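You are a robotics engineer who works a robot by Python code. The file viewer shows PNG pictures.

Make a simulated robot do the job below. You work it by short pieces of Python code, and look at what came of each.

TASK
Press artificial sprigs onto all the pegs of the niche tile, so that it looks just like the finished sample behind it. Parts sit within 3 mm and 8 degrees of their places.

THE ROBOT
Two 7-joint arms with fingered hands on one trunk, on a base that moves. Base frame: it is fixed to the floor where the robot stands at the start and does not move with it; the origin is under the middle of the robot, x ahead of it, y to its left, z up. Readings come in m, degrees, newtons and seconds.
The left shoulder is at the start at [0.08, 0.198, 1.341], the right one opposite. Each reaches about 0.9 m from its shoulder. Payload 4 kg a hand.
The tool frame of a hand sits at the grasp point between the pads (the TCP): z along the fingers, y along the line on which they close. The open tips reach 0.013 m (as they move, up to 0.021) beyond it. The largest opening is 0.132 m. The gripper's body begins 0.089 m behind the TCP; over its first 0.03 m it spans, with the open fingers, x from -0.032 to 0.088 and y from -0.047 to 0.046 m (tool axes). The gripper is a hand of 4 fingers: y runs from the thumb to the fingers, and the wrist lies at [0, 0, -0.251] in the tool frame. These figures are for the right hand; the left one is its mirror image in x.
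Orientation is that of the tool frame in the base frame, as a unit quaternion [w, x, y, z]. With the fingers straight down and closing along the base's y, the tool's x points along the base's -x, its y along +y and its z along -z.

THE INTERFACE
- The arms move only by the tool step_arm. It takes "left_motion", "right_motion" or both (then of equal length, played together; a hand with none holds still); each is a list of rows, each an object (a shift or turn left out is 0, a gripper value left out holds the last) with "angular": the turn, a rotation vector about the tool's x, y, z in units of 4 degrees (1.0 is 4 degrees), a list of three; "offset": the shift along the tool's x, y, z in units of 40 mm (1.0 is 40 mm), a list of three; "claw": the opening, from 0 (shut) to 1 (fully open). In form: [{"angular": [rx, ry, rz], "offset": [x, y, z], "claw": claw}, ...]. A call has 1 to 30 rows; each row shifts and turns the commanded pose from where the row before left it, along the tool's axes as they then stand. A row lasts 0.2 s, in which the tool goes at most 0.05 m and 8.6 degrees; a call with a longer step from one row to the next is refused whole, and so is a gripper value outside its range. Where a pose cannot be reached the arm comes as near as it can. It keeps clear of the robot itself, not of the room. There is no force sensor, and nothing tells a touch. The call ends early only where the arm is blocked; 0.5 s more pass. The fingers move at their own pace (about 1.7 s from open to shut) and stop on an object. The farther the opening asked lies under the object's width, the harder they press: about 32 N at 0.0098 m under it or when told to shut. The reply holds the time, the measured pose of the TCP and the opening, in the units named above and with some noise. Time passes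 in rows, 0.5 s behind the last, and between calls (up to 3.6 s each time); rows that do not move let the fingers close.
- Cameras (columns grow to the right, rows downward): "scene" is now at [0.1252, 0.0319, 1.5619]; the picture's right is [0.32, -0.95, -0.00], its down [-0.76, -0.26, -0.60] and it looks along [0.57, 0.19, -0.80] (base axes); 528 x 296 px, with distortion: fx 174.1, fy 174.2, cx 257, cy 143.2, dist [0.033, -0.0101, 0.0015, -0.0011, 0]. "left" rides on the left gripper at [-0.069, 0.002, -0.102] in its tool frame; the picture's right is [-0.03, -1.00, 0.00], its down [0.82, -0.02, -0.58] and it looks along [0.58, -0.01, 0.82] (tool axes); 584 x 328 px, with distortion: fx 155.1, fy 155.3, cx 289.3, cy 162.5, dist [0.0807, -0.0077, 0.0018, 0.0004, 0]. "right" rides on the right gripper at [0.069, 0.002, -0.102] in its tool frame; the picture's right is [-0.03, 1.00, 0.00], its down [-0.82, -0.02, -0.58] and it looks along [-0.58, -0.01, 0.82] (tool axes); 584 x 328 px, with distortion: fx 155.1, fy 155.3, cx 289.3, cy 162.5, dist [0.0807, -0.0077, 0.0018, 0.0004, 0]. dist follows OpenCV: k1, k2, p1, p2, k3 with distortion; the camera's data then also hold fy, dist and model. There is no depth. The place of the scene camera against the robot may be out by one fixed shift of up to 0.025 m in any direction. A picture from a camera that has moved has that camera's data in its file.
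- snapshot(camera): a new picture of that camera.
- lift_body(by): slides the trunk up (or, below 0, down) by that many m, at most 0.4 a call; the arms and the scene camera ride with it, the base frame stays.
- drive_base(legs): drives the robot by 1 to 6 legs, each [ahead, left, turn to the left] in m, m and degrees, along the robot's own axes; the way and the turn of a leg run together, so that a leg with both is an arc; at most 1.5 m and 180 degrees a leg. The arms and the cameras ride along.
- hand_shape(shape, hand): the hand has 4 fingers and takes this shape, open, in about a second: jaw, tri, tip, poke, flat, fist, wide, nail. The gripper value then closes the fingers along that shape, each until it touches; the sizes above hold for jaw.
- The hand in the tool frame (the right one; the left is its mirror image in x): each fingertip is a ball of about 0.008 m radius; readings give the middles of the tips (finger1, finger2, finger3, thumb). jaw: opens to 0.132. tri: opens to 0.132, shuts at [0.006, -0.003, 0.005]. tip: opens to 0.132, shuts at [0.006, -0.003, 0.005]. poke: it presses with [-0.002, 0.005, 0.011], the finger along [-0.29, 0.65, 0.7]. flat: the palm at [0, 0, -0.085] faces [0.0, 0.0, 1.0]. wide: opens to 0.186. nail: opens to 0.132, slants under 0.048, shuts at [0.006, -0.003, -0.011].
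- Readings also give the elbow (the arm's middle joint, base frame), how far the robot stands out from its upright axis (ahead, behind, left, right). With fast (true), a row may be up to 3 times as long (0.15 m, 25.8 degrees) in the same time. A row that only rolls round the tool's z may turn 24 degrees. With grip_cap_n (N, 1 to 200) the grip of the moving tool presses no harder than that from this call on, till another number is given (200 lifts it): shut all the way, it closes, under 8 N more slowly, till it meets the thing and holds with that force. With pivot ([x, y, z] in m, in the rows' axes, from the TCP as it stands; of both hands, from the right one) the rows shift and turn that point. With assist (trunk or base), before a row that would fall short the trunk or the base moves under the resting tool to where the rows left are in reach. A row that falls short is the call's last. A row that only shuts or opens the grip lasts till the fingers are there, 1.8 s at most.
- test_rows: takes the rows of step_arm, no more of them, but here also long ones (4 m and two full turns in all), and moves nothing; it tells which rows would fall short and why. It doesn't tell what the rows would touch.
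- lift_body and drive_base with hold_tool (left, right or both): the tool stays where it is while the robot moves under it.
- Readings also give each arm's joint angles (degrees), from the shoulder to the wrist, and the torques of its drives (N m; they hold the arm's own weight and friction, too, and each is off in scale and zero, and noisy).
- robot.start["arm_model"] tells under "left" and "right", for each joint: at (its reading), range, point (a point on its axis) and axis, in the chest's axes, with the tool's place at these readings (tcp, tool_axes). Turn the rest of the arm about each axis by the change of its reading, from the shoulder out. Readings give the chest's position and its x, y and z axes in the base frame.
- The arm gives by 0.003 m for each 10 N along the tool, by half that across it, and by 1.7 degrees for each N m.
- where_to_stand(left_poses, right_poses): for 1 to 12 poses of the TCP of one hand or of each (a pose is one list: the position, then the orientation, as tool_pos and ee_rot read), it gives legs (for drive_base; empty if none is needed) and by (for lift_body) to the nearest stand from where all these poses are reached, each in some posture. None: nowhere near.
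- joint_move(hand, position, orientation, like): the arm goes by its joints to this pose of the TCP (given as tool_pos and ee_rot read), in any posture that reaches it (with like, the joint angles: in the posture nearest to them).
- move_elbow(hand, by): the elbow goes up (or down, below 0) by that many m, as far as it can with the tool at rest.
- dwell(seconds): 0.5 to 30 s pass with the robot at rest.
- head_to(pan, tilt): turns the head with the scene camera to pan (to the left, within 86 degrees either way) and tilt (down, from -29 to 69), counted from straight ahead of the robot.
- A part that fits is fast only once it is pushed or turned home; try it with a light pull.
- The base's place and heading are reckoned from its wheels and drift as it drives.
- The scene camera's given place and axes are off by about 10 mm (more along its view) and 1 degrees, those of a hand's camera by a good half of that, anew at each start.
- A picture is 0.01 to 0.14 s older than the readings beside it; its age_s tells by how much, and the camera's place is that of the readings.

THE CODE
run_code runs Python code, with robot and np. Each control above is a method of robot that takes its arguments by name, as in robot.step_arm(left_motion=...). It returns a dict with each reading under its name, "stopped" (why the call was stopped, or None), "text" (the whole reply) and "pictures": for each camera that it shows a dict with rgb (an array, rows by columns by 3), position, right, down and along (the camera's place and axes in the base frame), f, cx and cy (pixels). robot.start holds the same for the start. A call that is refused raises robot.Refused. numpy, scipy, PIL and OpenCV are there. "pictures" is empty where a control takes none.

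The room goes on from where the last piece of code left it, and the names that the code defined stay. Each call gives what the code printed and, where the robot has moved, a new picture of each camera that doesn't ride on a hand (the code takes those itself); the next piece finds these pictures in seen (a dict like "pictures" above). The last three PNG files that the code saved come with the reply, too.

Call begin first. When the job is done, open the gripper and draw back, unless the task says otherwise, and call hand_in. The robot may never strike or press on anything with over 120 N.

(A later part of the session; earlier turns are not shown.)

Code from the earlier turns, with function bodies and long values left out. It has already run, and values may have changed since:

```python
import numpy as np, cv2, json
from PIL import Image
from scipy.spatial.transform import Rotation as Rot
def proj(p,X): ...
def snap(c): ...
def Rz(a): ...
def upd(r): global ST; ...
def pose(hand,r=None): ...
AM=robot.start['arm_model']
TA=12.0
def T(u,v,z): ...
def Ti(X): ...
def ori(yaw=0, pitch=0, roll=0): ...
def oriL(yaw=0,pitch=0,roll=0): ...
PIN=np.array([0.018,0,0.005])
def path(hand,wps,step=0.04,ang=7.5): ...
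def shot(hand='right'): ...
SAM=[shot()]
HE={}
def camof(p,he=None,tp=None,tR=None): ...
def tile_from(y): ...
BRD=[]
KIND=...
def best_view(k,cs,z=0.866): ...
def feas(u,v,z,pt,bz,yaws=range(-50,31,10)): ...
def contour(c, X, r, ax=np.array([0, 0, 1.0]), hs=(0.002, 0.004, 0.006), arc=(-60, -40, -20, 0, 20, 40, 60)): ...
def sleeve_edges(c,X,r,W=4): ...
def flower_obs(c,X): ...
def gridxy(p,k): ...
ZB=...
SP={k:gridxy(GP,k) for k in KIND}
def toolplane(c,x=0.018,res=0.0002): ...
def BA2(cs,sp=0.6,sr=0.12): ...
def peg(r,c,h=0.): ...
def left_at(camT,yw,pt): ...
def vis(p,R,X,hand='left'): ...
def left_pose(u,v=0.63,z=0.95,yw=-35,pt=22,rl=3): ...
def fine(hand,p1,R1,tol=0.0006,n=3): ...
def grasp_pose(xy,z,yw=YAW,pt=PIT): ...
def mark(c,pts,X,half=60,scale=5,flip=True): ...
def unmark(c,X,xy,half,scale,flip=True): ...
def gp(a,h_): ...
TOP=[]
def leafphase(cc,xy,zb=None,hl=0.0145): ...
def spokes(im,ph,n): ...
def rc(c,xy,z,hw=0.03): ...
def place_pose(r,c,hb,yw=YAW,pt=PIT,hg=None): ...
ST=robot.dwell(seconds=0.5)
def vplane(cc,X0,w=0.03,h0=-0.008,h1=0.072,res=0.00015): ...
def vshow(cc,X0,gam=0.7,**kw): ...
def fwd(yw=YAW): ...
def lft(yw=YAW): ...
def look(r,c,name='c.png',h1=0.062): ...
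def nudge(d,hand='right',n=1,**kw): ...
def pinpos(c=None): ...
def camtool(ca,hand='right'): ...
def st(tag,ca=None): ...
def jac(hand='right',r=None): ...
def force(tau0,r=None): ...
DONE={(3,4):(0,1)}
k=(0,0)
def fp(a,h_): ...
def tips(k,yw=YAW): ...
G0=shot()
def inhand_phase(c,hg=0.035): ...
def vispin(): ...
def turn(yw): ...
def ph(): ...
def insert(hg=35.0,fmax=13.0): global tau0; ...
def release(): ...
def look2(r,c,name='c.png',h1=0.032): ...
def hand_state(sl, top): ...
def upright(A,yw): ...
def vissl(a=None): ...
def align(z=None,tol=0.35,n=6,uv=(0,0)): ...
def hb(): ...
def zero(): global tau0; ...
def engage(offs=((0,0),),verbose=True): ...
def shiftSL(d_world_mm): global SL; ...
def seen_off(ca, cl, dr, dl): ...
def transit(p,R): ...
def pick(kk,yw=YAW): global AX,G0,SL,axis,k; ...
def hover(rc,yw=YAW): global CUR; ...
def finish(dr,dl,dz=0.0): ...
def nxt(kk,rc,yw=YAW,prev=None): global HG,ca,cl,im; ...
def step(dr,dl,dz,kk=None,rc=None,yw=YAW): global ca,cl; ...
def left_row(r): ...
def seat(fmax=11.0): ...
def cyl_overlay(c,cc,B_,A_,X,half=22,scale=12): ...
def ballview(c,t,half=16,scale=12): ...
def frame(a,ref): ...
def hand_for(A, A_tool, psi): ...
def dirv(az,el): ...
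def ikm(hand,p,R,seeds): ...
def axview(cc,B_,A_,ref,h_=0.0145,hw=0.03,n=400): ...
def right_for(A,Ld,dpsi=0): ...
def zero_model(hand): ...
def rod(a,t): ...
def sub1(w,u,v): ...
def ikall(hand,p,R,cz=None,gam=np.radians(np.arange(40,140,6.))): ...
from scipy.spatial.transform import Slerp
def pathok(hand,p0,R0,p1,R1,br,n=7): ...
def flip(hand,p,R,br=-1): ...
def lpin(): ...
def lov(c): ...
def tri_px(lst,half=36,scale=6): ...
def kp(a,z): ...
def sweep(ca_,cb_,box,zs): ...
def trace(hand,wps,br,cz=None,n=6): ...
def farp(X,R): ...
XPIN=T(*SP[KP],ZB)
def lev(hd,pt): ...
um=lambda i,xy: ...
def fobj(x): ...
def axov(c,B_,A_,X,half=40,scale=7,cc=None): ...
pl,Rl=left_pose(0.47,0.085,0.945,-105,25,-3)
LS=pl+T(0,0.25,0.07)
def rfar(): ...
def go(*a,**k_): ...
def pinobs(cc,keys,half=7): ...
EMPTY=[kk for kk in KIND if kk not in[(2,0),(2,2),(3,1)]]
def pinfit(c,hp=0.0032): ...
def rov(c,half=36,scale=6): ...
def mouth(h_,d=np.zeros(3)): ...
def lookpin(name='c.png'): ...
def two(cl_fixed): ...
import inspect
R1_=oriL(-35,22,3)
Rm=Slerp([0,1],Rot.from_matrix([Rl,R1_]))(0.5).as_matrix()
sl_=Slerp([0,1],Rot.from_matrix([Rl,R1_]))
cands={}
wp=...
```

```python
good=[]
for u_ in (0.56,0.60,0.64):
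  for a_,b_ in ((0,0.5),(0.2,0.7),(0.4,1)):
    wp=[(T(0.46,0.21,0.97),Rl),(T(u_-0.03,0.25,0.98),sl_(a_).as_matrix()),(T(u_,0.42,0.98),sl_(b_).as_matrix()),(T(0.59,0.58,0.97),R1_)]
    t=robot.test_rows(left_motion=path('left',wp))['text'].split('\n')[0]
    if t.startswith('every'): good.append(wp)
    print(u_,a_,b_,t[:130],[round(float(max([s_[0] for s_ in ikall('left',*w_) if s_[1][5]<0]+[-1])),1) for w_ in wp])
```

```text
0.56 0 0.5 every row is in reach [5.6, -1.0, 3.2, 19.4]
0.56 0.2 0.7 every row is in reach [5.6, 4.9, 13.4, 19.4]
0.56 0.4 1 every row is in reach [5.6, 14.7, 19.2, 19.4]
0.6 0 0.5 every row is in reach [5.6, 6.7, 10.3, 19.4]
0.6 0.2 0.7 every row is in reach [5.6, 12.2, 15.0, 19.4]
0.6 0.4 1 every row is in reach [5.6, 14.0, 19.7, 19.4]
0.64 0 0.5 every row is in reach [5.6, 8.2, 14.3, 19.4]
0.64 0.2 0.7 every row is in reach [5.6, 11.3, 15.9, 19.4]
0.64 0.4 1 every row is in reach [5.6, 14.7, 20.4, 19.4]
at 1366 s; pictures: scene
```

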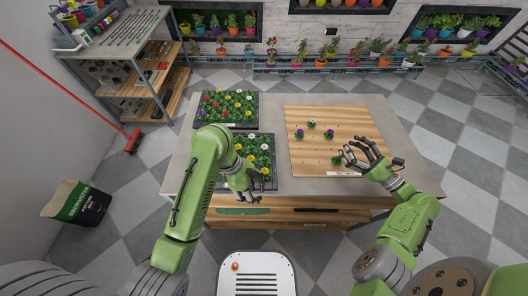

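```python
go('left',good[5],step=0.03)
print(Ti(pose('left')[0]),ST['left_joint angles'])
p_,R_=left_pose(0.588-0.11); print(np.round(Ti(p_),3), robot.test_rows(left_motion=path('left',[(p_+[0,0,0.06],R_),(p_,R_)]))['text'].split('\n')[0])
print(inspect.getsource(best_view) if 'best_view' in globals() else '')
print(type(TOP), (list(TOP.keys()) if isinstance(TOP,dict) else len(TOP)), type(BRD), len(BRD), type(SAM), len(SAM))
print(KIND, DONE)
```

```text
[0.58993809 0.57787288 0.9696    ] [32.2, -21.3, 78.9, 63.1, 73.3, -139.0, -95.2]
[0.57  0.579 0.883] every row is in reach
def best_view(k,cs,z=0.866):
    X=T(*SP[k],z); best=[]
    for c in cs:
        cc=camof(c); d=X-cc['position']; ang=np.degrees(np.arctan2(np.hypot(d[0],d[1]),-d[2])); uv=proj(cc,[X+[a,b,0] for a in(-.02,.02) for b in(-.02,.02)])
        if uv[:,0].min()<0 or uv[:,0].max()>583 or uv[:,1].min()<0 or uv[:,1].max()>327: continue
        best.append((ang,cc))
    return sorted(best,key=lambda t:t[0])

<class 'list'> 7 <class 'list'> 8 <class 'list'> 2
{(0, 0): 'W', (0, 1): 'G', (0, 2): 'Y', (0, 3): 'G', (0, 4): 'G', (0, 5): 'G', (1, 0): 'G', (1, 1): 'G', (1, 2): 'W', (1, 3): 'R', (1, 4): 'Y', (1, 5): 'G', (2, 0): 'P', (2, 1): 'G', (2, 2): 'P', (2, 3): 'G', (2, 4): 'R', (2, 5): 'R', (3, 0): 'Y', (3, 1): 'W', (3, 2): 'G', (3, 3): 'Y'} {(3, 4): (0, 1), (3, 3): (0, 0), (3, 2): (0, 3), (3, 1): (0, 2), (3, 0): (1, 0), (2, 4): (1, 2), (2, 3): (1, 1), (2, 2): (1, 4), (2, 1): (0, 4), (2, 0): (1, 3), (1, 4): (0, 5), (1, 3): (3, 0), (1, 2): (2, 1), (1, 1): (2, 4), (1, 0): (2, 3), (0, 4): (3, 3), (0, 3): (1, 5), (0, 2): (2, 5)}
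at 1371 s; pictures: scene
```

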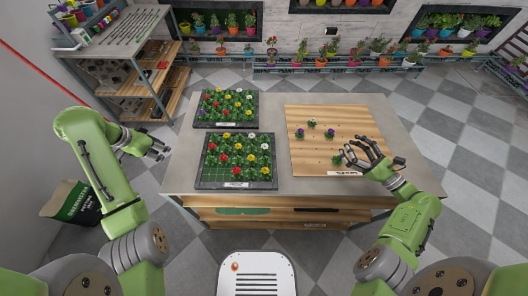

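```python
p0_,R0_=pose('right'); print(ST['right_joint angles'])
Rt=ori(-25,30); pt_=T(0.58,-0.25,1.04)
print(np.degrees(Rot.from_matrix(R0_.T@Rt).magnitude()))
print(np.round(Rz(-TA)@R0_,2)); print(np.round(Rz(-TA)@Rt,2))
for s_ in ikall('right',pt_,Rt)[:6]: print(round(s_[0],1),np.round(s_[1]))
wp=[(T(0.62,-0.15,1.05),R0_),(pt_,Rt)]
rows=path('right',wp); print(len(rows), robot.test_rows(right_motion=rows[:30])['text'])
```

```text
[52.0, -29.6, 82.3, 24.9, 131.5, -111.8, 24.1]
151.72897119269555
[[-0.07  0.63  0.77]
 [-0.06 -0.78  0.63]
 [ 1.   -0.    0.09]]
[[-0.78  0.42  0.45]
 [ 0.37  0.91 -0.21]
 [-0.5   0.   -0.87]]
26.4 [  39.  -14.   69.   81.   58. -135.  -49.]
26.4 [ 39. -14.  69.  81. 136. 135.  30.]
11.1 [  39.  -23.   84.   69.   51. -125.  -56.]
11.1 [ 39. -23.  84.  69. 143. 125.  36.]
23 every row is in reach
right fingertips at the last pose, as now bent (base frame): [[0.613, -0.094, 1.026], [0.643, -0.101, 1.045], [0.629, -0.159, 1.045], [0.598, -0.152, 1.026]]
at 1371 s; pictures: scene
```

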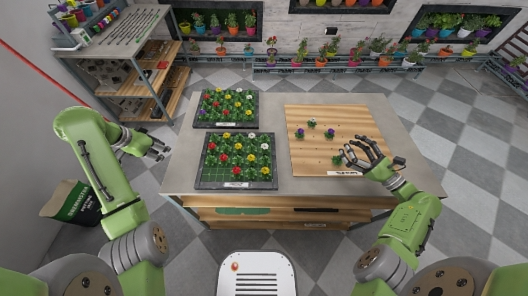

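```python
go('right',wp)
print(Ti(pose('right')[0]),ST['right_joint angles'])
flip('right',pt_,Rt,br=1)
```

```text
[ 0.57827141 -0.2523437   1.0398    ] [38.9, -12.0, 62.6, 86.2, 58.5, -137.2, -47.8]
aim [ 39. -13.  65.  84. 136. 135.  30.] 27.914850470446964
[38.5, -14.4, 69.3, 81.4, 135.3, 136.1, 29.3] [ 0.58  -0.25   1.039] []
at 1382 s; pictures: scene
```

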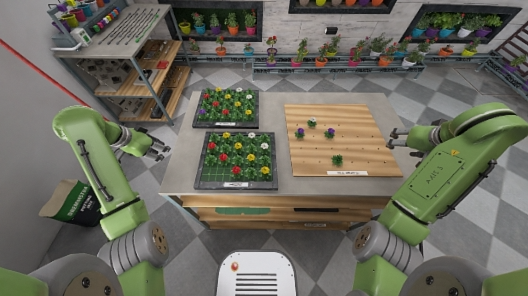

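```python
for nm,L_ in (('TOP',TOP),('BRD',BRD),('SAM',SAM)):
    for c_ in L_:
        cc=camof(c_); Rr=Rz(-TA)@c_['tR']
        print(nm,np.round(Ti(cc['position']),3),np.round(Rr[:,2],2),np.round(Rr[:,1],2))
for kk,kd in KIND.items():
    if kd=='G':
        bv=best_view(kk,TOP)
        if bv: print(kk,np.round(SP[kk],3),round(bv[0][0],1),np.round(Ti(bv[0][1]['position'])-[*SP[kk],ZB],3))
print(SP[(0,2)],Ti(XPIN))
```

```text
TOP [ 0.595 -0.016  1.042] [-0.01  0.   -1.  ] [0.17 0.99 0.  ]
TOP [ 0.659 -0.017  1.043] [ 0. -0. -1.] [ 0.17  0.98 -0.  ]
TOP [ 0.698 -0.056  1.039] [ 0.  0. -1.] [0.17 0.98 0.  ]
TOP [ 0.66  -0.146  1.042] [ 0.  0. -1.] [0.34 0.94 0.  ]
TOP [ 0.597 -0.14   1.04 ] [-0. -0. -1.] [ 0.35  0.94 -0.  ]
TOP [ 0.591 -0.264  1.042] [ 0. -0. -1.] [0.34 0.94 0.  ]
TOP [ 0.635 -0.259  1.042] [-0.  0. -1.] [0.42 0.91 0.  ]
BRD [0.543 0.117 1.062] [ 0.16 -0.03 -0.99] [0.17 0.99 0.  ]
BRD [ 0.606 -0.029  1.059] [ 0.   -0.01 -1.  ] [ 0.01  1.   -0.01]
BRD [ 0.686 -0.058  1.065] [-0.17  0.   -0.98] [-0.  1.  0.]
BRD [ 0.634 -0.152  1.059] [ 0.  0. -1.] [0.35 0.94 0.  ]
BRD [ 0.577 -0.234  1.055] [ 0.  0. -1.] [0.5  0.87 0.  ]
BRD [ 0.504 -0.179  1.005] [ 0.37 -0.22 -0.9 ] [ 0.5   0.87 -0.01]
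BRD [ 0.489 -0.09   0.996] [ 0.48 -0.13 -0.87] [0.26 0.97 0.  ]
BRD [ 0.459 -0.019  0.976] [ 0.57 -0.05 -0.82] [ 0.09  1.   -0.  ]
SAM [0.71  0.323 1.047] [ 0.47  0.17 -0.87] [-0.34  0.94 -0.  ]
SAM [0.695 0.331 1.073] [ 0.35  0.01 -0.94] [-0.    1.    0.01]
(0, 1) [ 0.611 -0.036] 8.4 [-0.016  0.02   0.184]
(0, 3) [ 0.614 -0.172] 11.5 [-0.016  0.032  0.182]
(0, 4) [ 0.615 -0.24 ] 10.9 [-0.024 -0.024  0.183]
(0, 5) [ 0.617 -0.308] 16.1 [-0.025  0.044  0.183]
(1, 0) [0.677 0.033] 16.8 [-0.018 -0.05   0.185]
(1, 1) [ 0.679 -0.035] 8.5 [-0.019  0.018  0.185]
(1, 5) [ 0.684 -0.306] 21.2 [-0.049  0.047  0.184]
(2, 1) [ 0.747 -0.033] 17.1 [-0.048 -0.022  0.181]
(2, 3) [ 0.749 -0.169] 27.7 [-0.089  0.023  0.184]
(3, 2) [ 0.816 -0.1  ] 35.9 [-0.118  0.044  0.181]
[ 0.61215198 -0.10413162] [ 0.61215198 -0.10413162  0.85810744]
at 1382 s; pictures: none, as the robot has not moved
```

```python
KIND[(0,2)]='G'
upd(robot.step_arm(right_motion=[{'claw':0.27}]))
def over(xy,zc,yw=-15,pt=0):
    R=ori(yw,pt); return T(xy[0],xy[1],zc)-R@HE['right'][0],R
pO,RO_=over(SP[(0,2)],ZB+0.142)
print(np.round(Ti(pO),3),[ (round(float(s_[0]),1),np.round(s_[1]).tolist()) for s_ in ikall('right',pO,RO_)][:3])
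wp=[(pO+[0,0,0.08],RO_),(pO,RO_)]
print(robot.test_rows(right_motion=path('right',wp))['text'])
```

```text
[ 0.682 -0.125  0.894] [(29.5, [17.0, 15.0, 52.0, 39.0, 130.0, 134.0, 39.0]), (29.5, [17.0, 15.0, 52.0, 39.0, 50.0, -134.0, -41.0]), (20.0, [17.0, 12.0, 66.0, 22.0, 43.0, -124.0, -48.0])]
every row is in reach
right fingertips at the last pose, as now bent (base frame): [[0.677, 0.047, 0.89], [0.713, 0.047, 0.89], [0.711, -0.005, 0.89], [0.674, -0.003, 0.89]]
at 1383 s; pictures: scene
```

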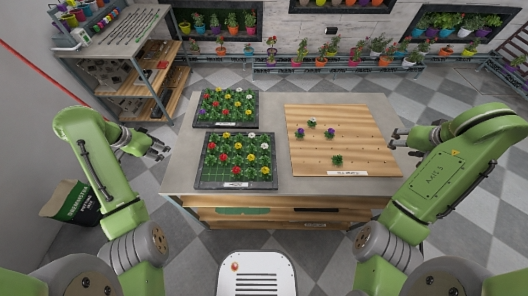

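```python
pO,RO_=over(np.array(SP[(0,2)])+[-0.005,0],ZB+0.150)
go('right',[(pO+[0,0,0.08],RO_)]); go('right',[(pO,RO_)],step=0.02); upd(robot.dwell(seconds=0.5))
TG=shot(); TG['rgb']=np.mean([TG['rgb']]+[snap('right')['rgb'] for i in range(3)],0).astype(np.uint8)
def hview(cc,xy,z,w=0.032,res=0.00015,rot=0):
    a=np.arange(w,-w,-res); U,V=np.meshgrid(a,a,indexing='ij'); c_,s_=np.cos(np.radians(rot)),np.sin(np.radians(rot))
    P=np.stack([xy[0]+c_*U-s_*V,xy[1]+s_*U+c_*V,np.full(U.shape,z)],-1).reshape(-1,3)@Rz(TA).T; uv=proj(cc,P)
    return cv2.remap(cc['rgb'],uv[:,0].reshape(U.shape).astype(np.float32),uv[:,1].reshape(U.shape).astype(np.float32),cv2.INTER_CUBIC)
print(leafphase(camof(TG),np.array(SP[(0,2)])))
ims=[hview(camof(TG),SP[(0,2)],ZB+0.02)]
for kk in [(0,1),(1,1),(0,4)]:
    cc=best_view(kk,TOP)[0][1]; ims.append(hview(cc,SP[kk],ZB+0.02)); print(kk,leafphase(cc,np.array(SP[kk])))
im=np.vstack([np.hstack(ims[:2]),np.hstack(ims[2:])]); Image.fromarray((255*(im/255.)**0.7).astype(np.uint8)).save('c.png')
```

```text
None
(0, 1) (np.float64(15.939801584873265), np.float64(2.3848099354891734), np.float64(81.95972461782667), array([23.03408319, -0.03936326, -0.11629294]))
(1, 1) (np.float64(-17.894958058460922), np.float64(2.042749992715074), np.float64(81.9023765574375), array([23.00130996,  1.85948846, -1.22901866]))
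(0, 4) (np.float64(-16.844831019251792), np.float64(1.843399301598487), np.float64(79.53195911225528), array([23.02174005, -0.67547982,  0.39390468]))
at 1387 s; pictures: scene, c.png
```

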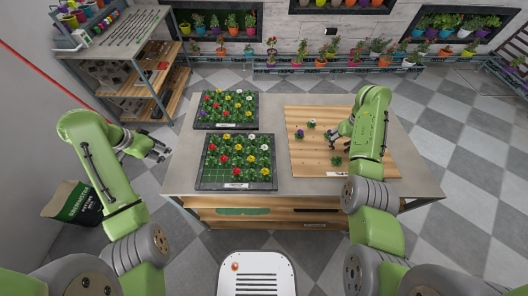

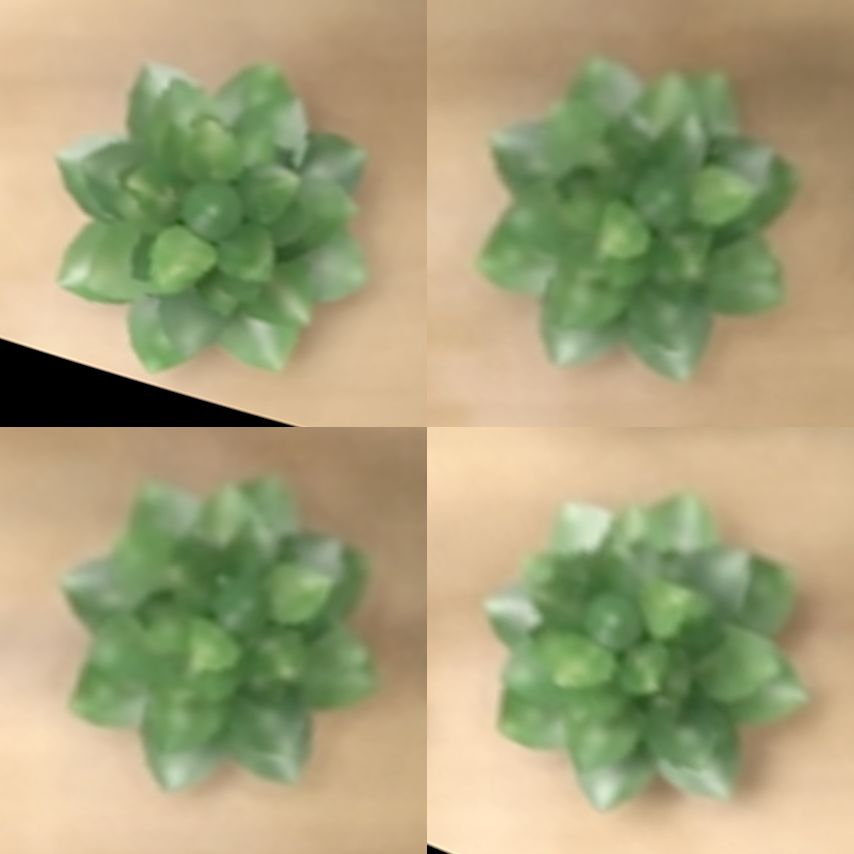

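```python
def polar(cc,xy,zb,rs,hs):
    th=np.radians(np.arange(0,360,1.))
    P=np.stack([xy[0]+np.outer(np.cos(th),rs),xy[1]+np.outer(np.sin(th),rs),zb+np.tile(hs,(len(th),1))],-1).reshape(-1,3)@Rz(TA).T
    uv=proj(cc,P).astype(np.float32).reshape(360,len(rs),2)
    return cv2.remap(cc['rgb'],uv[...,0],uv[...,1],cv2.INTER_CUBIC).astype(float)
rs=np.arange(0.005,0.020,0.0005); hs=np.interp(rs,[0.005,0.011,0.014,0.020],[0.046,0.046,0.03,0.022])
A0=polar(camof(TG),SP[(0,2)],ZB,rs,hs)
def feat(A):
    g=np.stack([A[...,1],A[...,1]-A[...,2]],-1); g=g-g.mean(0); return g/np.sqrt((g**2).sum())
for kk in [(0,1),(1,1),(0,4),(0,3),(0,5),(1,0),(2,1)]:
    for ang_,cc in best_view(kk,TOP)[:2]:
        lp=leafphase(cc,np.array(SP[kk]))
        xy=np.array(SP[kk])+(lp[3][1:]/1000 if lp else 0)
        B0=feat(polar(cc,xy,ZB,rs,hs)); a0=feat(A0)
        sc=np.array([(np.roll(B0,d_,0)*a0).sum() for d_ in range(360)])
        pk=[d_ for d_ in range(360) if sc[d_]==max(sc[(d_+j)%360] for j in range(-10,11))]; pk=sorted(pk,key=lambda d_:-sc[d_])[:4]
        print(kk,round(ang_),lp and round(lp[0]%45,1),[(d_,round(sc[d_],2)) for d_ in pk])
ims=[hview(camof(TG),SP[(0,2)],ZB+0.03,res=0.00022,rot=-6+45*j) for j in range(8)]
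cc=best_view((1,1),TOP)[0][1]; ims.append(hview(cc,np.array(SP[(1,1)])+[0.0018,-0.0012],ZB+0.03,res=0.00022))
im=np.vstack([np.hstack(ims[i:i+3]) for i in(0,3,6)]); Image.fromarray((255*(im/255.)**0.8).astype(np.uint8)).save('c.png')
```

```text
(0, 1) 8 15.9 [(13, np.float64(0.36)), (232, np.float64(0.27)), (82, np.float64(0.16)), (311, np.float64(-0.01))]
(1, 1) 8 27.1 [(13, np.float64(0.38)), (357, np.float64(0.37)), (221, np.float64(0.27)), (70, np.float64(0.16))]
(1, 1) 26 28.0 [(65, np.float64(0.4)), (242, np.float64(-0.02)), (304, np.float64(-0.08)), (170, np.float64(-0.09))]
(0, 4) 11 28.2 [(351, np.float64(0.41)), (298, np.float64(0.11)), (221, np.float64(0.07)), (58, np.float64(0.05))]
(0, 4) 30 28.9 [(130, np.float64(0.29)), (306, np.float64(0.11)), (263, np.float64(0.07)), (347, np.float64(0.02))]
(0, 3) 12 29.1 [(9, np.float64(0.35)), (217, np.float64(0.25)), (70, np.float64(0.21)), (166, np.float64(-0.06))]
(0, 3) 42 30.6 [(153, np.float64(0.29)), (99, np.float64(0.12)), (354, np.float64(0.11)), (219, np.float64(0.11))]
(0, 5) 16 29.4 [(218, np.float64(0.25)), (359, np.float64(0.22)), (73, np.float64(0.18)), (36, np.float64(0.07))]
(0, 5) 17 None [(219, np.float64(0.31)), (355, np.float64(0.21)), (165, np.float64(0.07)), (58, np.float64(0.07))]
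(1, 0) 17 29.3 [(0, np.float64(0.44)), (220, np.float64(0.08)), (97, np.float64(-0.16))]
(1, 0) 29 28.4 [(35, np.float64(0.39)), (349, np.float64(0.25)), (236, np.float64(0.09)), (106, np.float64(-0.14))]
(2, 1) 17 29.2 [(351, np.float64(0.36)), (47, np.float64(0.13)), (221, np.float64(0.09)), (173, np.float64(-0.09))]
(2, 1) 27 31.0 [(62, np.float64(0.39)), (237, np.float64(-0.0)), (302, np.float64(-0.09)), (166, np.float64(-0.09))]
at 1387 s; pictures: c.png
```

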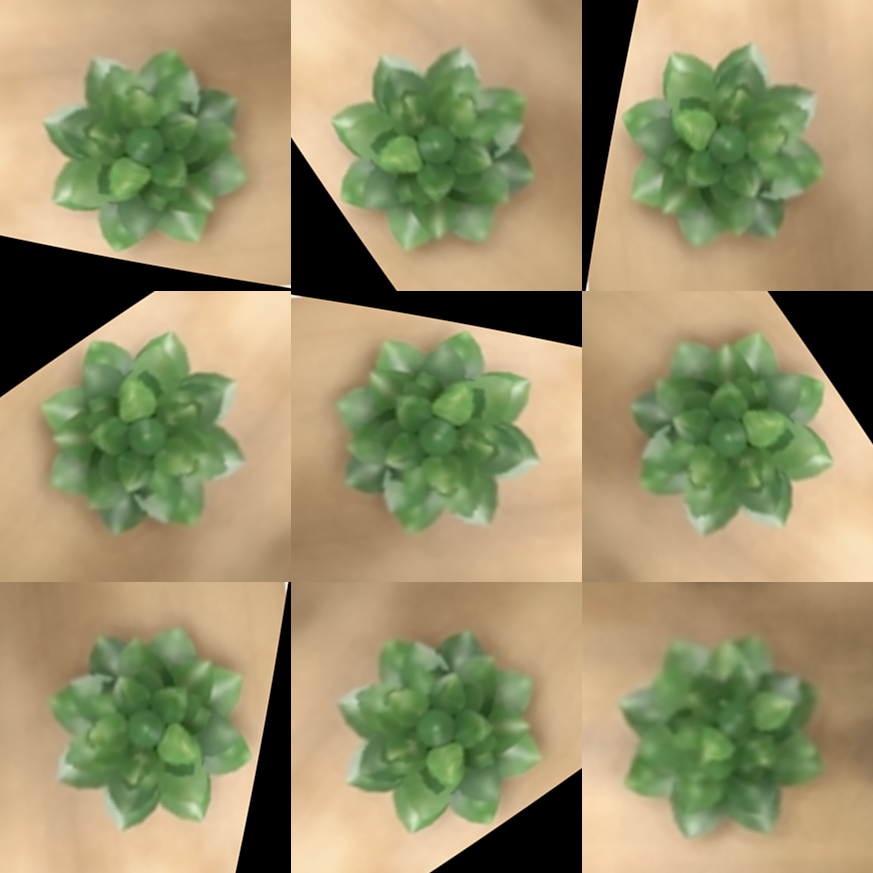

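```python
print(np.round(AM['right']['range']))
for pt in (30,20,10):
    print('pitch',pt)
    for yw in range(-120,101,20):
        p_,R_=grasp_pose(SP[(0,2)],ZB+0.0365,yw,pt)
        S_=[s_ for s_ in ikall('right',p_,R_) if s_[1][5]>0]
        print(yw,(round(float(S_[0][0]),1),np.round(S_[0][1]).tolist()) if S_ else None)
```

```text
[[-107.  107.]
 [ -66.  124.]
 [ -26.   95.]
 [   2.  147.]
 [-164.  164.]
 [-164.  164.]
 [-172.  172.]]
pitch 30
-120 (18.1, [4.0, 1.0, 68.0, 30.0, 93.0, 146.0, 140.0])
-100 (26.1, [2.0, -8.0, 66.0, 48.0, 96.0, 138.0, 126.0])
-80 (34.5, [2.0, -13.0, 58.0, 67.0, 103.0, 130.0, 112.0])
-60 (41.1, [5.0, -13.0, 45.0, 86.0, 113.0, 123.0, 95.0])
-40 (40.2, [9.0, -6.0, 23.0, 106.0, 124.0, 120.0, 75.0])
-20 (24.7, [16.0, -9.0, 26.0, 107.0, 139.0, 115.0, 56.0])
0 (12.8, [22.0, -8.0, 25.0, 107.0, 151.0, 118.0, 32.0])
20 (7.1, [28.0, -1.0, 19.0, 106.0, 157.0, 127.0, 6.0])
40 (9.6, [31.0, 14.0, 1.0, 109.0, 154.0, 142.0, -22.0])
60 (11.4, [32.0, 7.0, 27.0, 85.0, 149.0, 153.0, -50.0])
80 (13.2, [31.0, 1.0, 58.0, 48.0, 148.0, 151.0, -72.0])
100 (12.3, [29.0, 8.0, 72.0, 14.0, 147.0, 145.0, -90.0])
pitch 20
-120 (16.6, [8.0, -3.0, 67.0, 42.0, 100.0, 147.0, 136.0])
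-100 (21.4, [8.0, -11.0, 74.0, 43.0, 109.0, 134.0, 127.0])
-80 (31.1, [8.0, -12.0, 64.0, 60.0, 112.0, 132.0, 108.0])
-60 (32.3, [10.0, -10.0, 50.0, 78.0, 116.0, 132.0, 87.0])
-40 (36.8, [13.0, -15.0, 53.0, 79.0, 127.0, 124.0, 71.0])
-20 (33.0, [16.0, -4.0, 31.0, 97.0, 131.0, 131.0, 46.0])
0 (25.9, [20.0, -3.0, 30.0, 97.0, 138.0, 133.0, 25.0])
20 (23.1, [23.0, 1.0, 26.0, 97.0, 141.0, 139.0, 0.0])
40 (17.8, [25.0, -6.0, 46.0, 77.0, 146.0, 139.0, -20.0])
60 (17.0, [26.0, -7.0, 60.0, 60.0, 147.0, 140.0, -42.0])
80 (19.3, [26.0, -5.0, 69.0, 42.0, 145.0, 143.0, -65.0])
100 (19.6, [25.0, -1.0, 75.0, 25.0, 141.0, 143.0, -86.0])
pitch 10
-120 (20.5, [14.0, -8.0, 75.0, 40.0, 116.0, 139.0, 140.0])
-100 (19.6, [13.0, -6.0, 61.0, 56.0, 112.0, 144.0, 116.0])
-80 (26.3, [14.0, -9.0, 64.0, 57.0, 118.0, 138.0, 101.0])
-60 (28.9, [14.0, -11.0, 66.0, 57.0, 124.0, 132.0, 85.0])
-40 (27.6, [15.0, -13.0, 67.0, 57.0, 129.0, 129.0, 67.0])
-20 (27.0, [17.0, -14.0, 68.0, 58.0, 134.0, 128.0, 48.0])
0 (26.8, [18.0, -13.0, 68.0, 58.0, 137.0, 128.0, 27.0])
20 (25.3, [19.0, -12.0, 67.0, 57.0, 139.0, 131.0, 6.0])
40 (25.8, [20.0, -10.0, 65.0, 57.0, 138.0, 136.0, -17.0])
60 (22.1, [20.0, -7.0, 62.0, 56.0, 135.0, 142.0, -42.0])
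80 (19.6, [20.0, -9.0, 75.0, 40.0, 138.0, 137.0, -59.0])
100 (20.5, [20.0, -6.0, 73.0, 39.0, 133.0, 143.0, -83.0])
at 1387 s; pictures: none, as the robot has not moved
```

```python
G_old=G0; k_old=k
XYG=np.array(SP[(0,2)])+[-0.0005,0]
nudge([0,0,0.08],n=3)
p_,R_=grasp_pose(XYG,ZB+0.0365,-90,30)
go('right',[(p_+[0,0,0.075],R_)],step=0.03)
go('right',[(p_+[0,0,0.03],R_)],step=0.02); print(fine('right',p_+[0,0,0.03],R_,tol=0.001,n=2))
go('right',[(p_,R_)],step=0.012)
def settle(p,R):
    for i in range(6):
        e=p+R@PIN-pinpos()
        if np.linalg.norm(e[:2])<0.0006 and abs(e[2])<0.0008: break
        nudge(e*0.6)
    return np.round(Ti(pinpos()-p-R@PIN)*1000,1)
print(settle(p_,R_),ST['right_joint angles'])
a=shot()
def gview(a,X): return vshow(camof(a),X,w=0.035,h0=-0.012,h1=0.07)
Image.fromarray(np.hstack([gview(a,T(*XYG,ZB)),gview(G_old,T(*SP[k_old],ZB))])).save('c.png'); print(k_old)
```

```text
[-0.3  0.6  1.6]
[ 0.4 -0.  -0.6] [2.5, -4.0, 45.9, 71.9, 93.7, 141.0, 111.6]
(3, 2)
at 1395 s; pictures: scene, c.png
```

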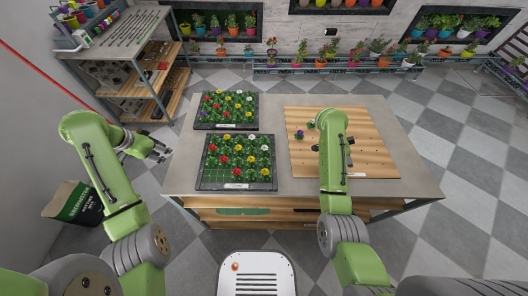

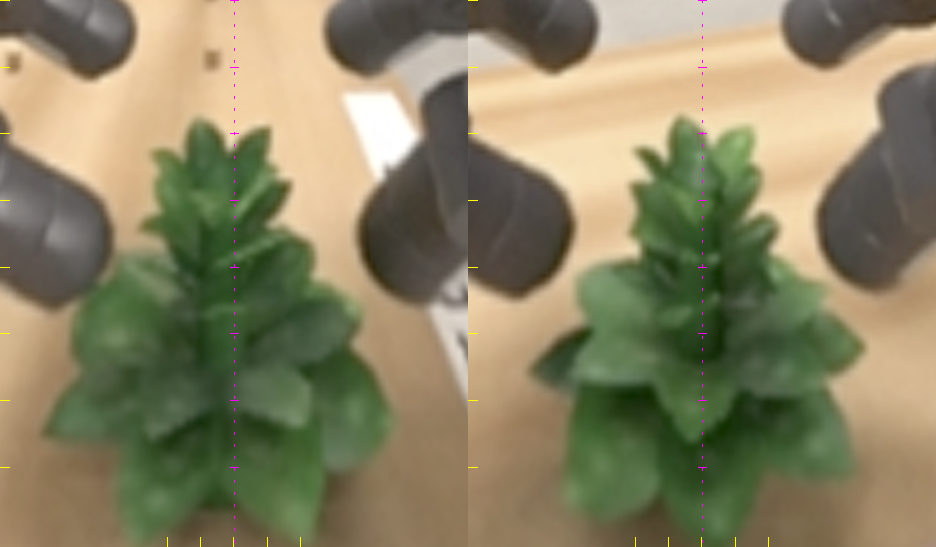

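```python
print(EMPTY)
a=shot(); a['rgb']=np.mean([a['rgb']]+[snap('right')['rgb'] for i in range(3)],0).astype(np.uint8)
ca,dx,n=pinfit(a); print(dx,n)
tp_,tR_=camtool(ca); print('pinch - pin',np.round((Ti(tp_+tR_@PIN)-[*SP[(0,2)],ZB])*1000,1))
ob=pinobs(camof(a),EMPTY)
im=cv2.resize(a['rgb'],None,fx=3,fy=3,interpolation=cv2.INTER_CUBIC)
for kk,uv in ob:
    cv2.circle(im,tuple(int(round((x+0.5)*3-0.5)) for x in uv),1,(255,0,0),-1)
    u2=proj(camof(a),T(*SP[kk],ZB+0.0032))[0]; cv2.circle(im,tuple(int(round((x+0.5)*3-0.5)) for x in u2),1,(0,0,255),-1); print(kk,np.round(uv-u2,2))
Image.fromarray(im[::-1,::-1]).save('c.png')
```

```text
[(0, 0), (0, 1), (0, 2), (0, 3), (0, 4), (0, 5), (1, 0), (1, 1), (1, 2), (1, 3), (1, 4), (1, 5), (2, 1), (2, 3), (2, 4), (2, 5), (3, 0), (3, 2), (3, 3)]
[-0.88 -1.05  0.4   0.02 -0.   -0.03] 4
pinch - pin [-1.  -1.1 36.3]
(0, 4) [ 0.88 -0.27]
(0, 5) [ 0.56 -0.09]
(1, 2) [ 1.79 -1.78]
(2, 3) [ 1.14 -0.68]
at 1395 s; pictures: c.png
```

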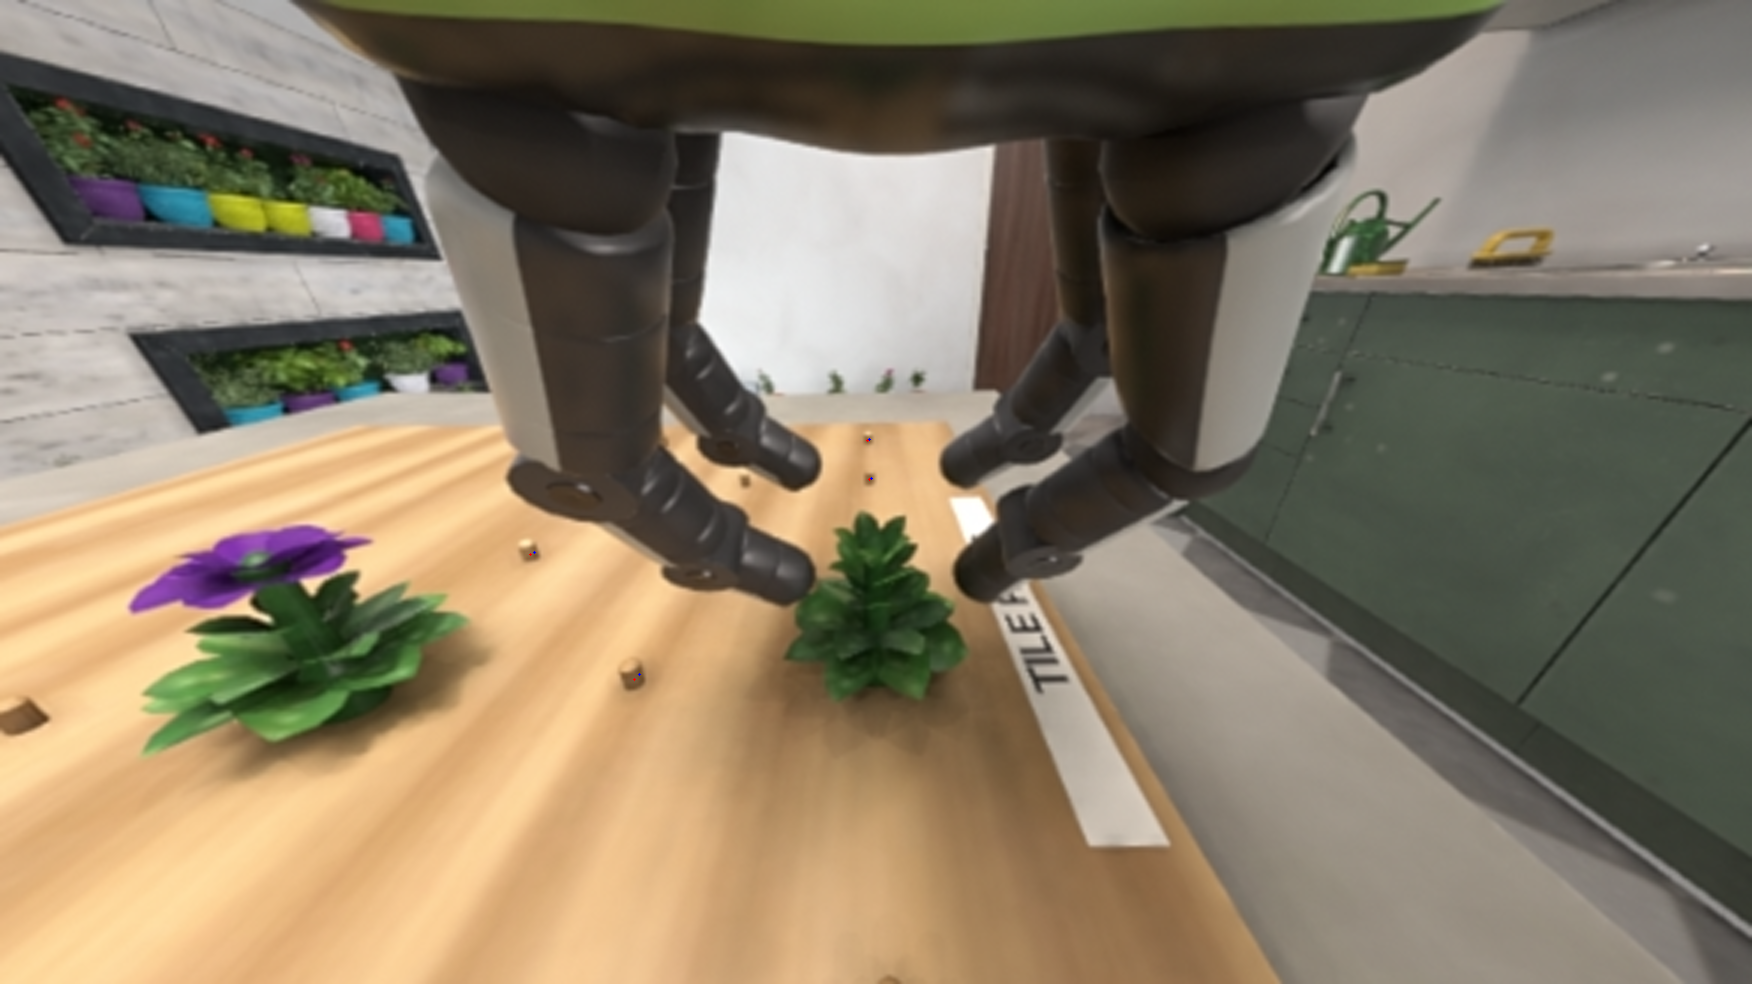

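```python
XY1=XYG+[0.0019,0.0009]
p_,R_=grasp_pose(XY1,ZB+0.0365,-90,30)
print(settle(p_,R_))
a=shot(); i1=gview(a,T(*XY1,ZB)); ca,dx,n=pinfit(a); tp_,tR_=camtool(ca); print('pinch - pin',np.round((Ti(tp_+tR_@PIN)-[*SP[(0,2)],ZB])*1000,1),n)
upd(robot.step_arm(right_motion=[{'claw':0.2}])); upd(robot.step_arm(right_motion=[{'claw':0.15},{},{'claw':0.10},{},{},{},{}],grip_cap_n=6))
print(np.round(np.array(ST['right_fingertips'])*1000,1).tolist())
a=shot(); Image.fromarray(np.hstack([i1,gview(a,T(*XY1,ZB))])).save('c.png')
```

```text
[ 0.4 -0.1  0.6]
pinch - pin [ 1.3  0.  37.1] 4
[[17.2, 15.8, 3.8], [-18.3, 7.6, 1.7], [-17.5, -6.8, 2.4], [19.3, -16.5, 4.6]]
at 1400 s; pictures: scene, c.png
```

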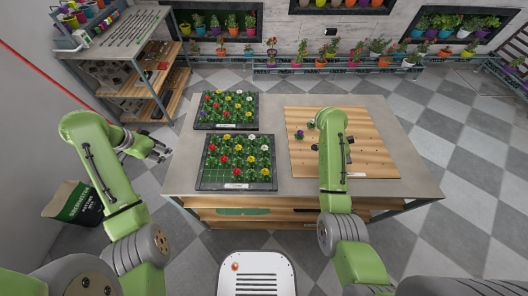

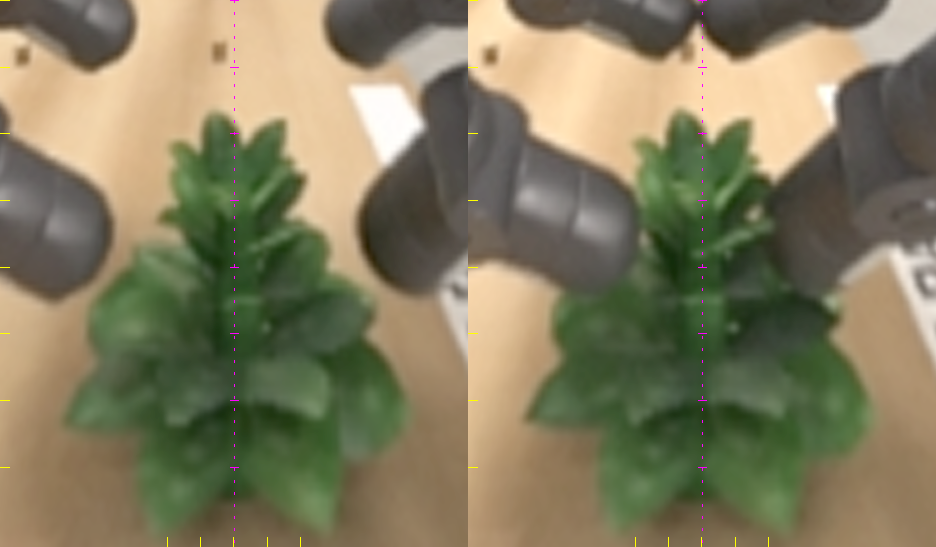

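```python
XY2=np.array(SP[(0,2)])+[0.0003,0.0]
def stroke(y0,y1,xa,xb,dzl=0.0015,seg=3):
    ims=[]
    for j in range(seg):
        ts=np.linspace(j/seg,(j+1)/seg,7)[1:]
        wps=[grasp_pose(xa+(xb-xa)*t_,ZB+0.0365+dzl,y0+(y1-y0)*t_,30) for t_ in ts]
        go('right',wps); e=settle(*wps[-1])
        a=shot(); ims.append(vshow(camof(a),T(*(xa+(xb-xa)*ts[-1]),ZB),w=0.028,h0=-0.012,h1=0.07))
        ft=np.array(ST['right_fingertips'])*1000; print(e,np.round(ft[[0,3]],1).tolist())
        if (ft[0,1]-ft[3,1])/2<14.5: print('slipped?'); break
    return np.hstack(ims)
Image.fromarray(stroke(-90,-20,XY1,XY2)).save('c.png')
```

```text
[ 0.2 -0.1 -0.3] [[17.2, 15.8, 3.8], [19.3, -16.5, 4.6]]
[ 0.4 -0.2 -0.1] [[17.2, 15.8, 3.8], [19.3, -16.5, 4.6]]
[ 0.3 -0.4  0.2] [[18.5, 17.2, 5.0], [18.9, -15.8, 3.8]]
at 1411 s; pictures: scene, c.png
```

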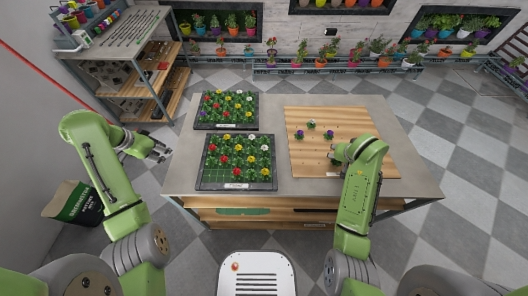

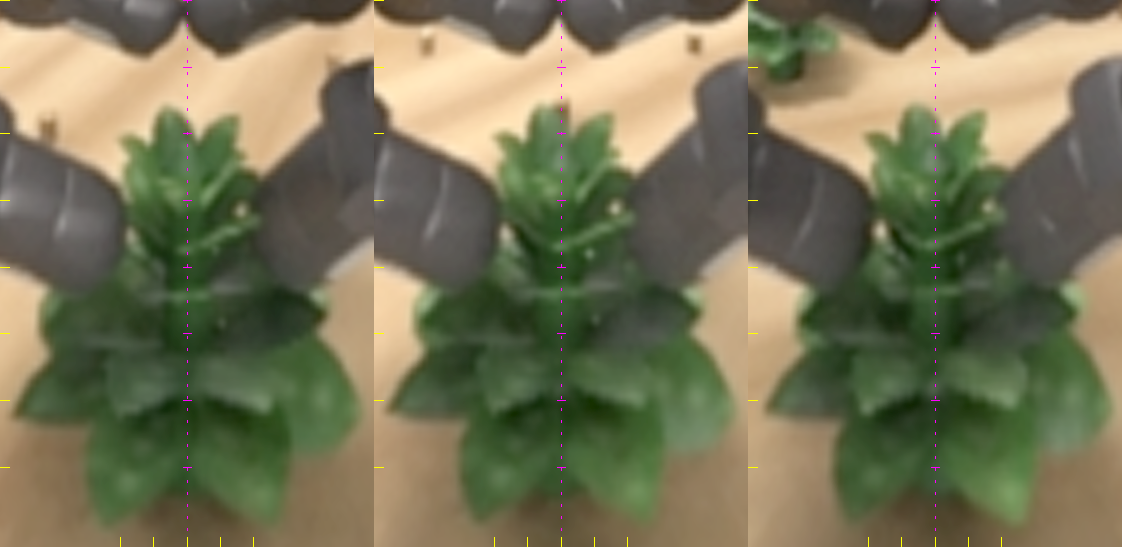

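```python
settle(*grasp_pose(XY2,ZB+0.0365,-20,30))
upd(robot.step_arm(right_motion=[{'claw':0.2},{},{'claw':0.27},{},{}])); upd(robot.dwell(seconds=0.5))
a=shot(); i1=gview(a,T(*XY2,ZB))
nudge([0,0,0.035],n=3)
go('right',[grasp_pose(XY1,ZB+0.0715,y_,30) for y_ in (-40,-60,-75,-90)])
p_,R_=grasp_pose(XY1,ZB+0.0365,-90,30)
fine('right',p_+[0,0,0.03],R_,tol=0.001,n=2); go('right',[(p_,R_)],step=0.012); print(settle(p_,R_))
a=shot(); a['rgb']=np.mean([a['rgb']]+[snap('right')['rgb'] for i in range(2)],0).astype(np.uint8)
ca,dx,n=pinfit(a); tp_,tR_=camtool(ca); print('pinch - pin',np.round((Ti(tp_+tR_@PIN)-[*SP[(0,2)],ZB])*1000,1),n)
Image.fromarray(np.hstack([i1,gview(a,T(*XY1,ZB))])).save('c.png')
```

```text
[ 0.   0.4 -0.1]
pinch - pin [ 0.6 -0.2 37.1] 4
at 1421 s; pictures: scene, c.png
```

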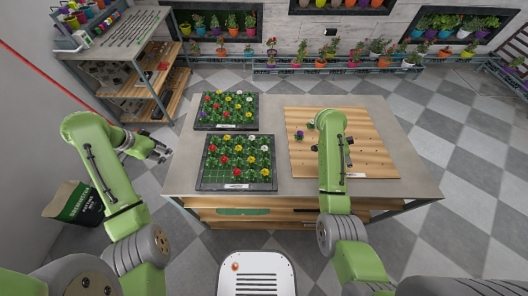

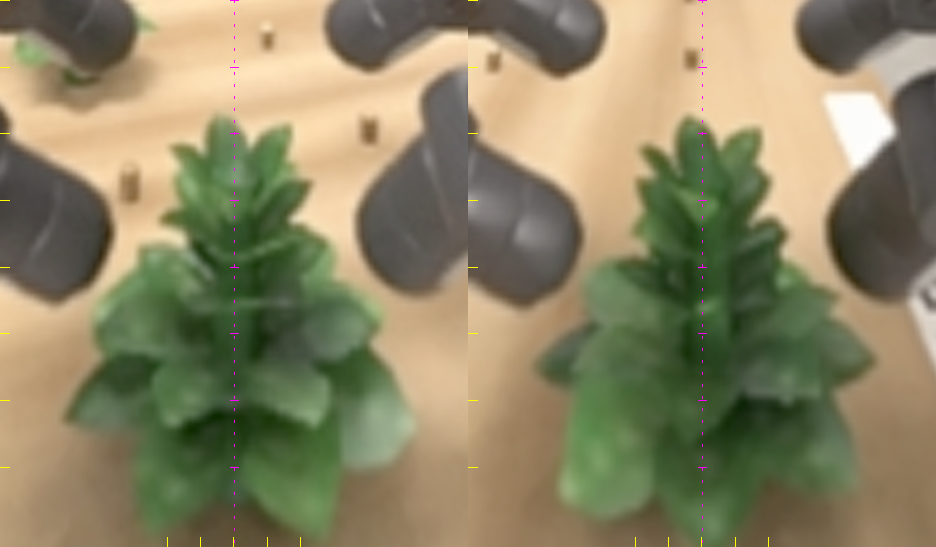

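```python
upd(robot.step_arm(right_motion=[{'claw':0.2}])); upd(robot.step_arm(right_motion=[{'claw':0.15},{},{'claw':0.10},{},{},{},{}],grip_cap_n=6))
ft=np.array(ST['right_fingertips'])*1000; print(np.round(ft[[0,3]],1).tolist())
assert 14.5<(ft[0,1]-ft[3,1])/2<19.5
ims=stroke(-90,-20,XY1,XY2)
settle(*grasp_pose(XY2,ZB+0.0365,-20,30))
upd(robot.step_arm(right_motion=[{'claw':0.2},{},{'claw':0.27},{},{}])); upd(robot.dwell(seconds=0.5))
a=shot(); a['rgb']=np.mean([a['rgb']]+[snap('right')['rgb'] for i in range(2)],0).astype(np.uint8)
ca,dx,n=pinfit(a); tp_,tR_=camtool(ca); print('pinch - pin',np.round((Ti(tp_+tR_@PIN)-[*SP[(0,2)],ZB])*1000,1),n)
Image.fromarray(np.hstack([gview(a,T(*XY2,ZB)),gview(G_old,T(*SP[k_old],ZB))])).save('c.png')
print(leafphase(camof(a),XY2),leafphase(camof(G_old),np.array(SP[k_old])))
```

```text
[[18.0, 16.5, 5.9], [17.7, -16.3, 5.0]]
[ 0.1 -0.1 -0.6] [[18.0, 16.5, 5.9], [17.7, -16.3, 5.0]]
[ 0.  -0.5 -0.4] [[18.0, 16.5, 5.9], [17.7, -16.3, 5.0]]
[-0.5  0.1  0.3] [[18.0, 16.5, 5.9], [17.7, -16.3, 5.0]]
pinch - pin [-0.6 -0.1 38.9] 6
(np.float64(-18.228459083355528), np.float64(2.3684641142994645), np.float64(45.32586958030693), array([21.75822396, -3.47755919,  0.16310199])) (np.float64(-15.244118582389184), np.float64(1.9319201051092723), np.float64(46.03378762971226), array([22.15186573,  0.75690498,  0.19099118]))
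at 1438 s; pictures: scene, c.png
```

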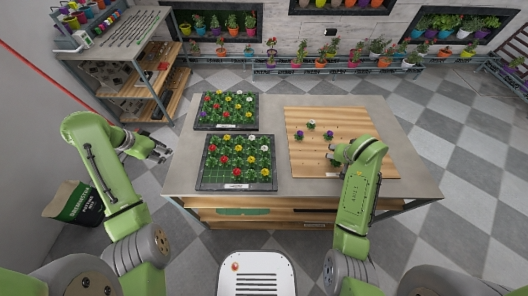

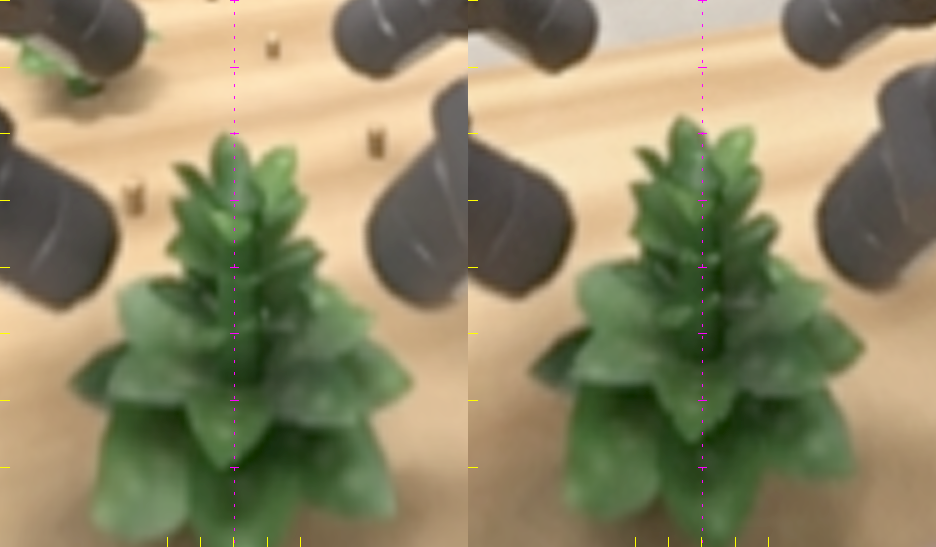

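```python
ims=[]
for i in range(3):
    upd(robot.dwell(seconds=0.5)); a=shot()
    ca,dx,n=pinfit(a); tp_,tR_=camtool(ca)
    print('read',np.round((Ti(pinpos())-[*SP[(0,2)],ZB])*1000,1),'vis',np.round((Ti(tp_+tR_@PIN)-[*SP[(0,2)],ZB])*1000,1),dx,n,np.round(np.degrees(Rot.from_matrix(ori(-20,30).T@a['tR']).as_rotvec()),2),ST['chest position'])
    ims.append(vshow(ca,T(*SP[(0,2)],ZB),w=0.028,h0=-0.018,h1=0.07))
Image.fromarray(np.hstack(ims)).save('c.png'); print(ST['right_joint angles'])
```

```text
read [-1.  -0.6 36.1] vis [-0.6 -0.1 38.9] [ 0.32  0.37  2.79  0.   -0.    0.07] 6 [-0.09  0.15  0.09] [0.0596, 0.2377, 1.308]
read [-1.  -0.6 36.1] vis [-0.6 -0.1 38.9] [ 0.3   0.38  2.81  0.   -0.    0.07] 6 [-0.09  0.15  0.09] [0.0596, 0.2377, 1.308]
read [-1.  -0.6 36.1] vis [-0.6 -0.1 38.9] [ 0.32  0.38  2.79 -0.   -0.    0.07] 6 [-0.09  0.15  0.09] [0.0596, 0.2377, 1.308]
[16.0, -18.0, 40.8, 97.1, 142.7, 109.4, 58.7]
at 1440 s; pictures: scene, c.png
```

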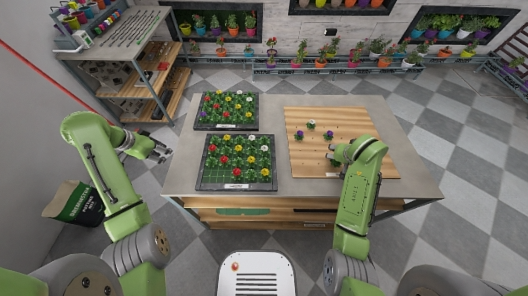

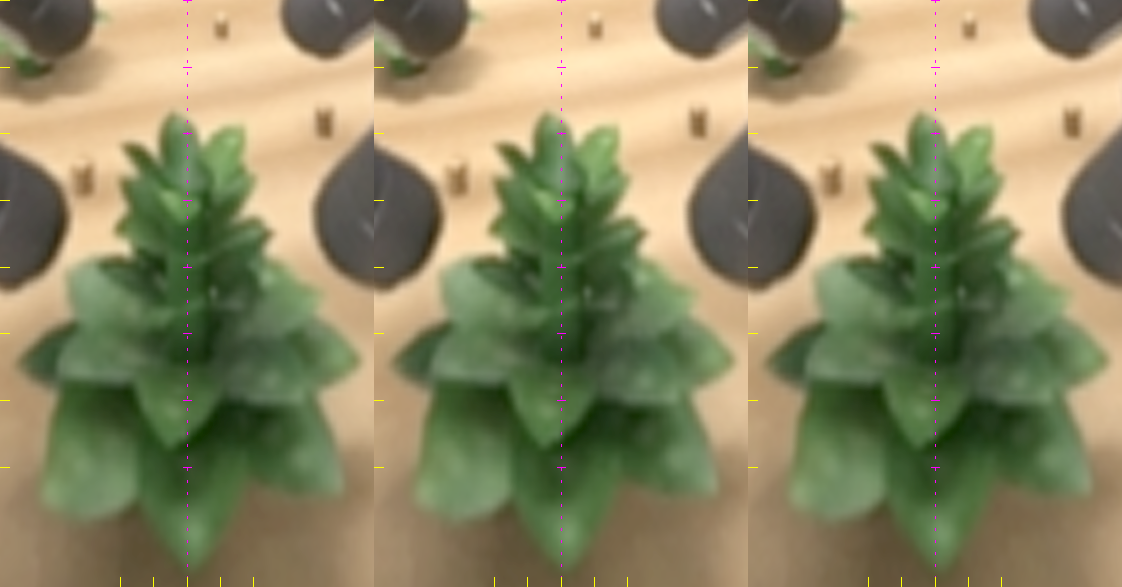

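```python
def tview(a,hg=0.0365):
    p,R=grasp_pose((0.6,0.0),ZB+hg,-20,30); return vshow(camof(a,tp=p,tR=R),T(0.6,0,ZB),w=0.028,h0=-0.018,h1=0.07)
ims=[tview(shot())]
nudge([0,0,0.004],n=1); print(settle(*grasp_pose(XY2,ZB+0.0365,-20,30)))
upd(robot.dwell(seconds=0.5)); a=shot(); ca,dx,n=pinfit(a); tp_,tR_=camtool(ca)
print('read',np.round((Ti(pinpos())-[*SP[(0,2)],ZB])*1000,1),'vis',np.round((Ti(tp_+tR_@PIN)-[*SP[(0,2)],ZB])*1000,1),n)
ims+=[tview(a),tview(G_old)]
Image.fromarray(np.hstack(ims)).save('c.png')
print((Ti(G_old['tp']+G_old['tR']@PIN)-[*SP[k_old],ZB])*1000)
```

```text
[0.4 0.2 0.3]
read [ 0.8  0.2 36.8] vis [ 0.3  0.2 37.8] 8
[ 2.34851466  0.69747031 36.07033074]
at 1442 s; pictures: scene, c.png
```

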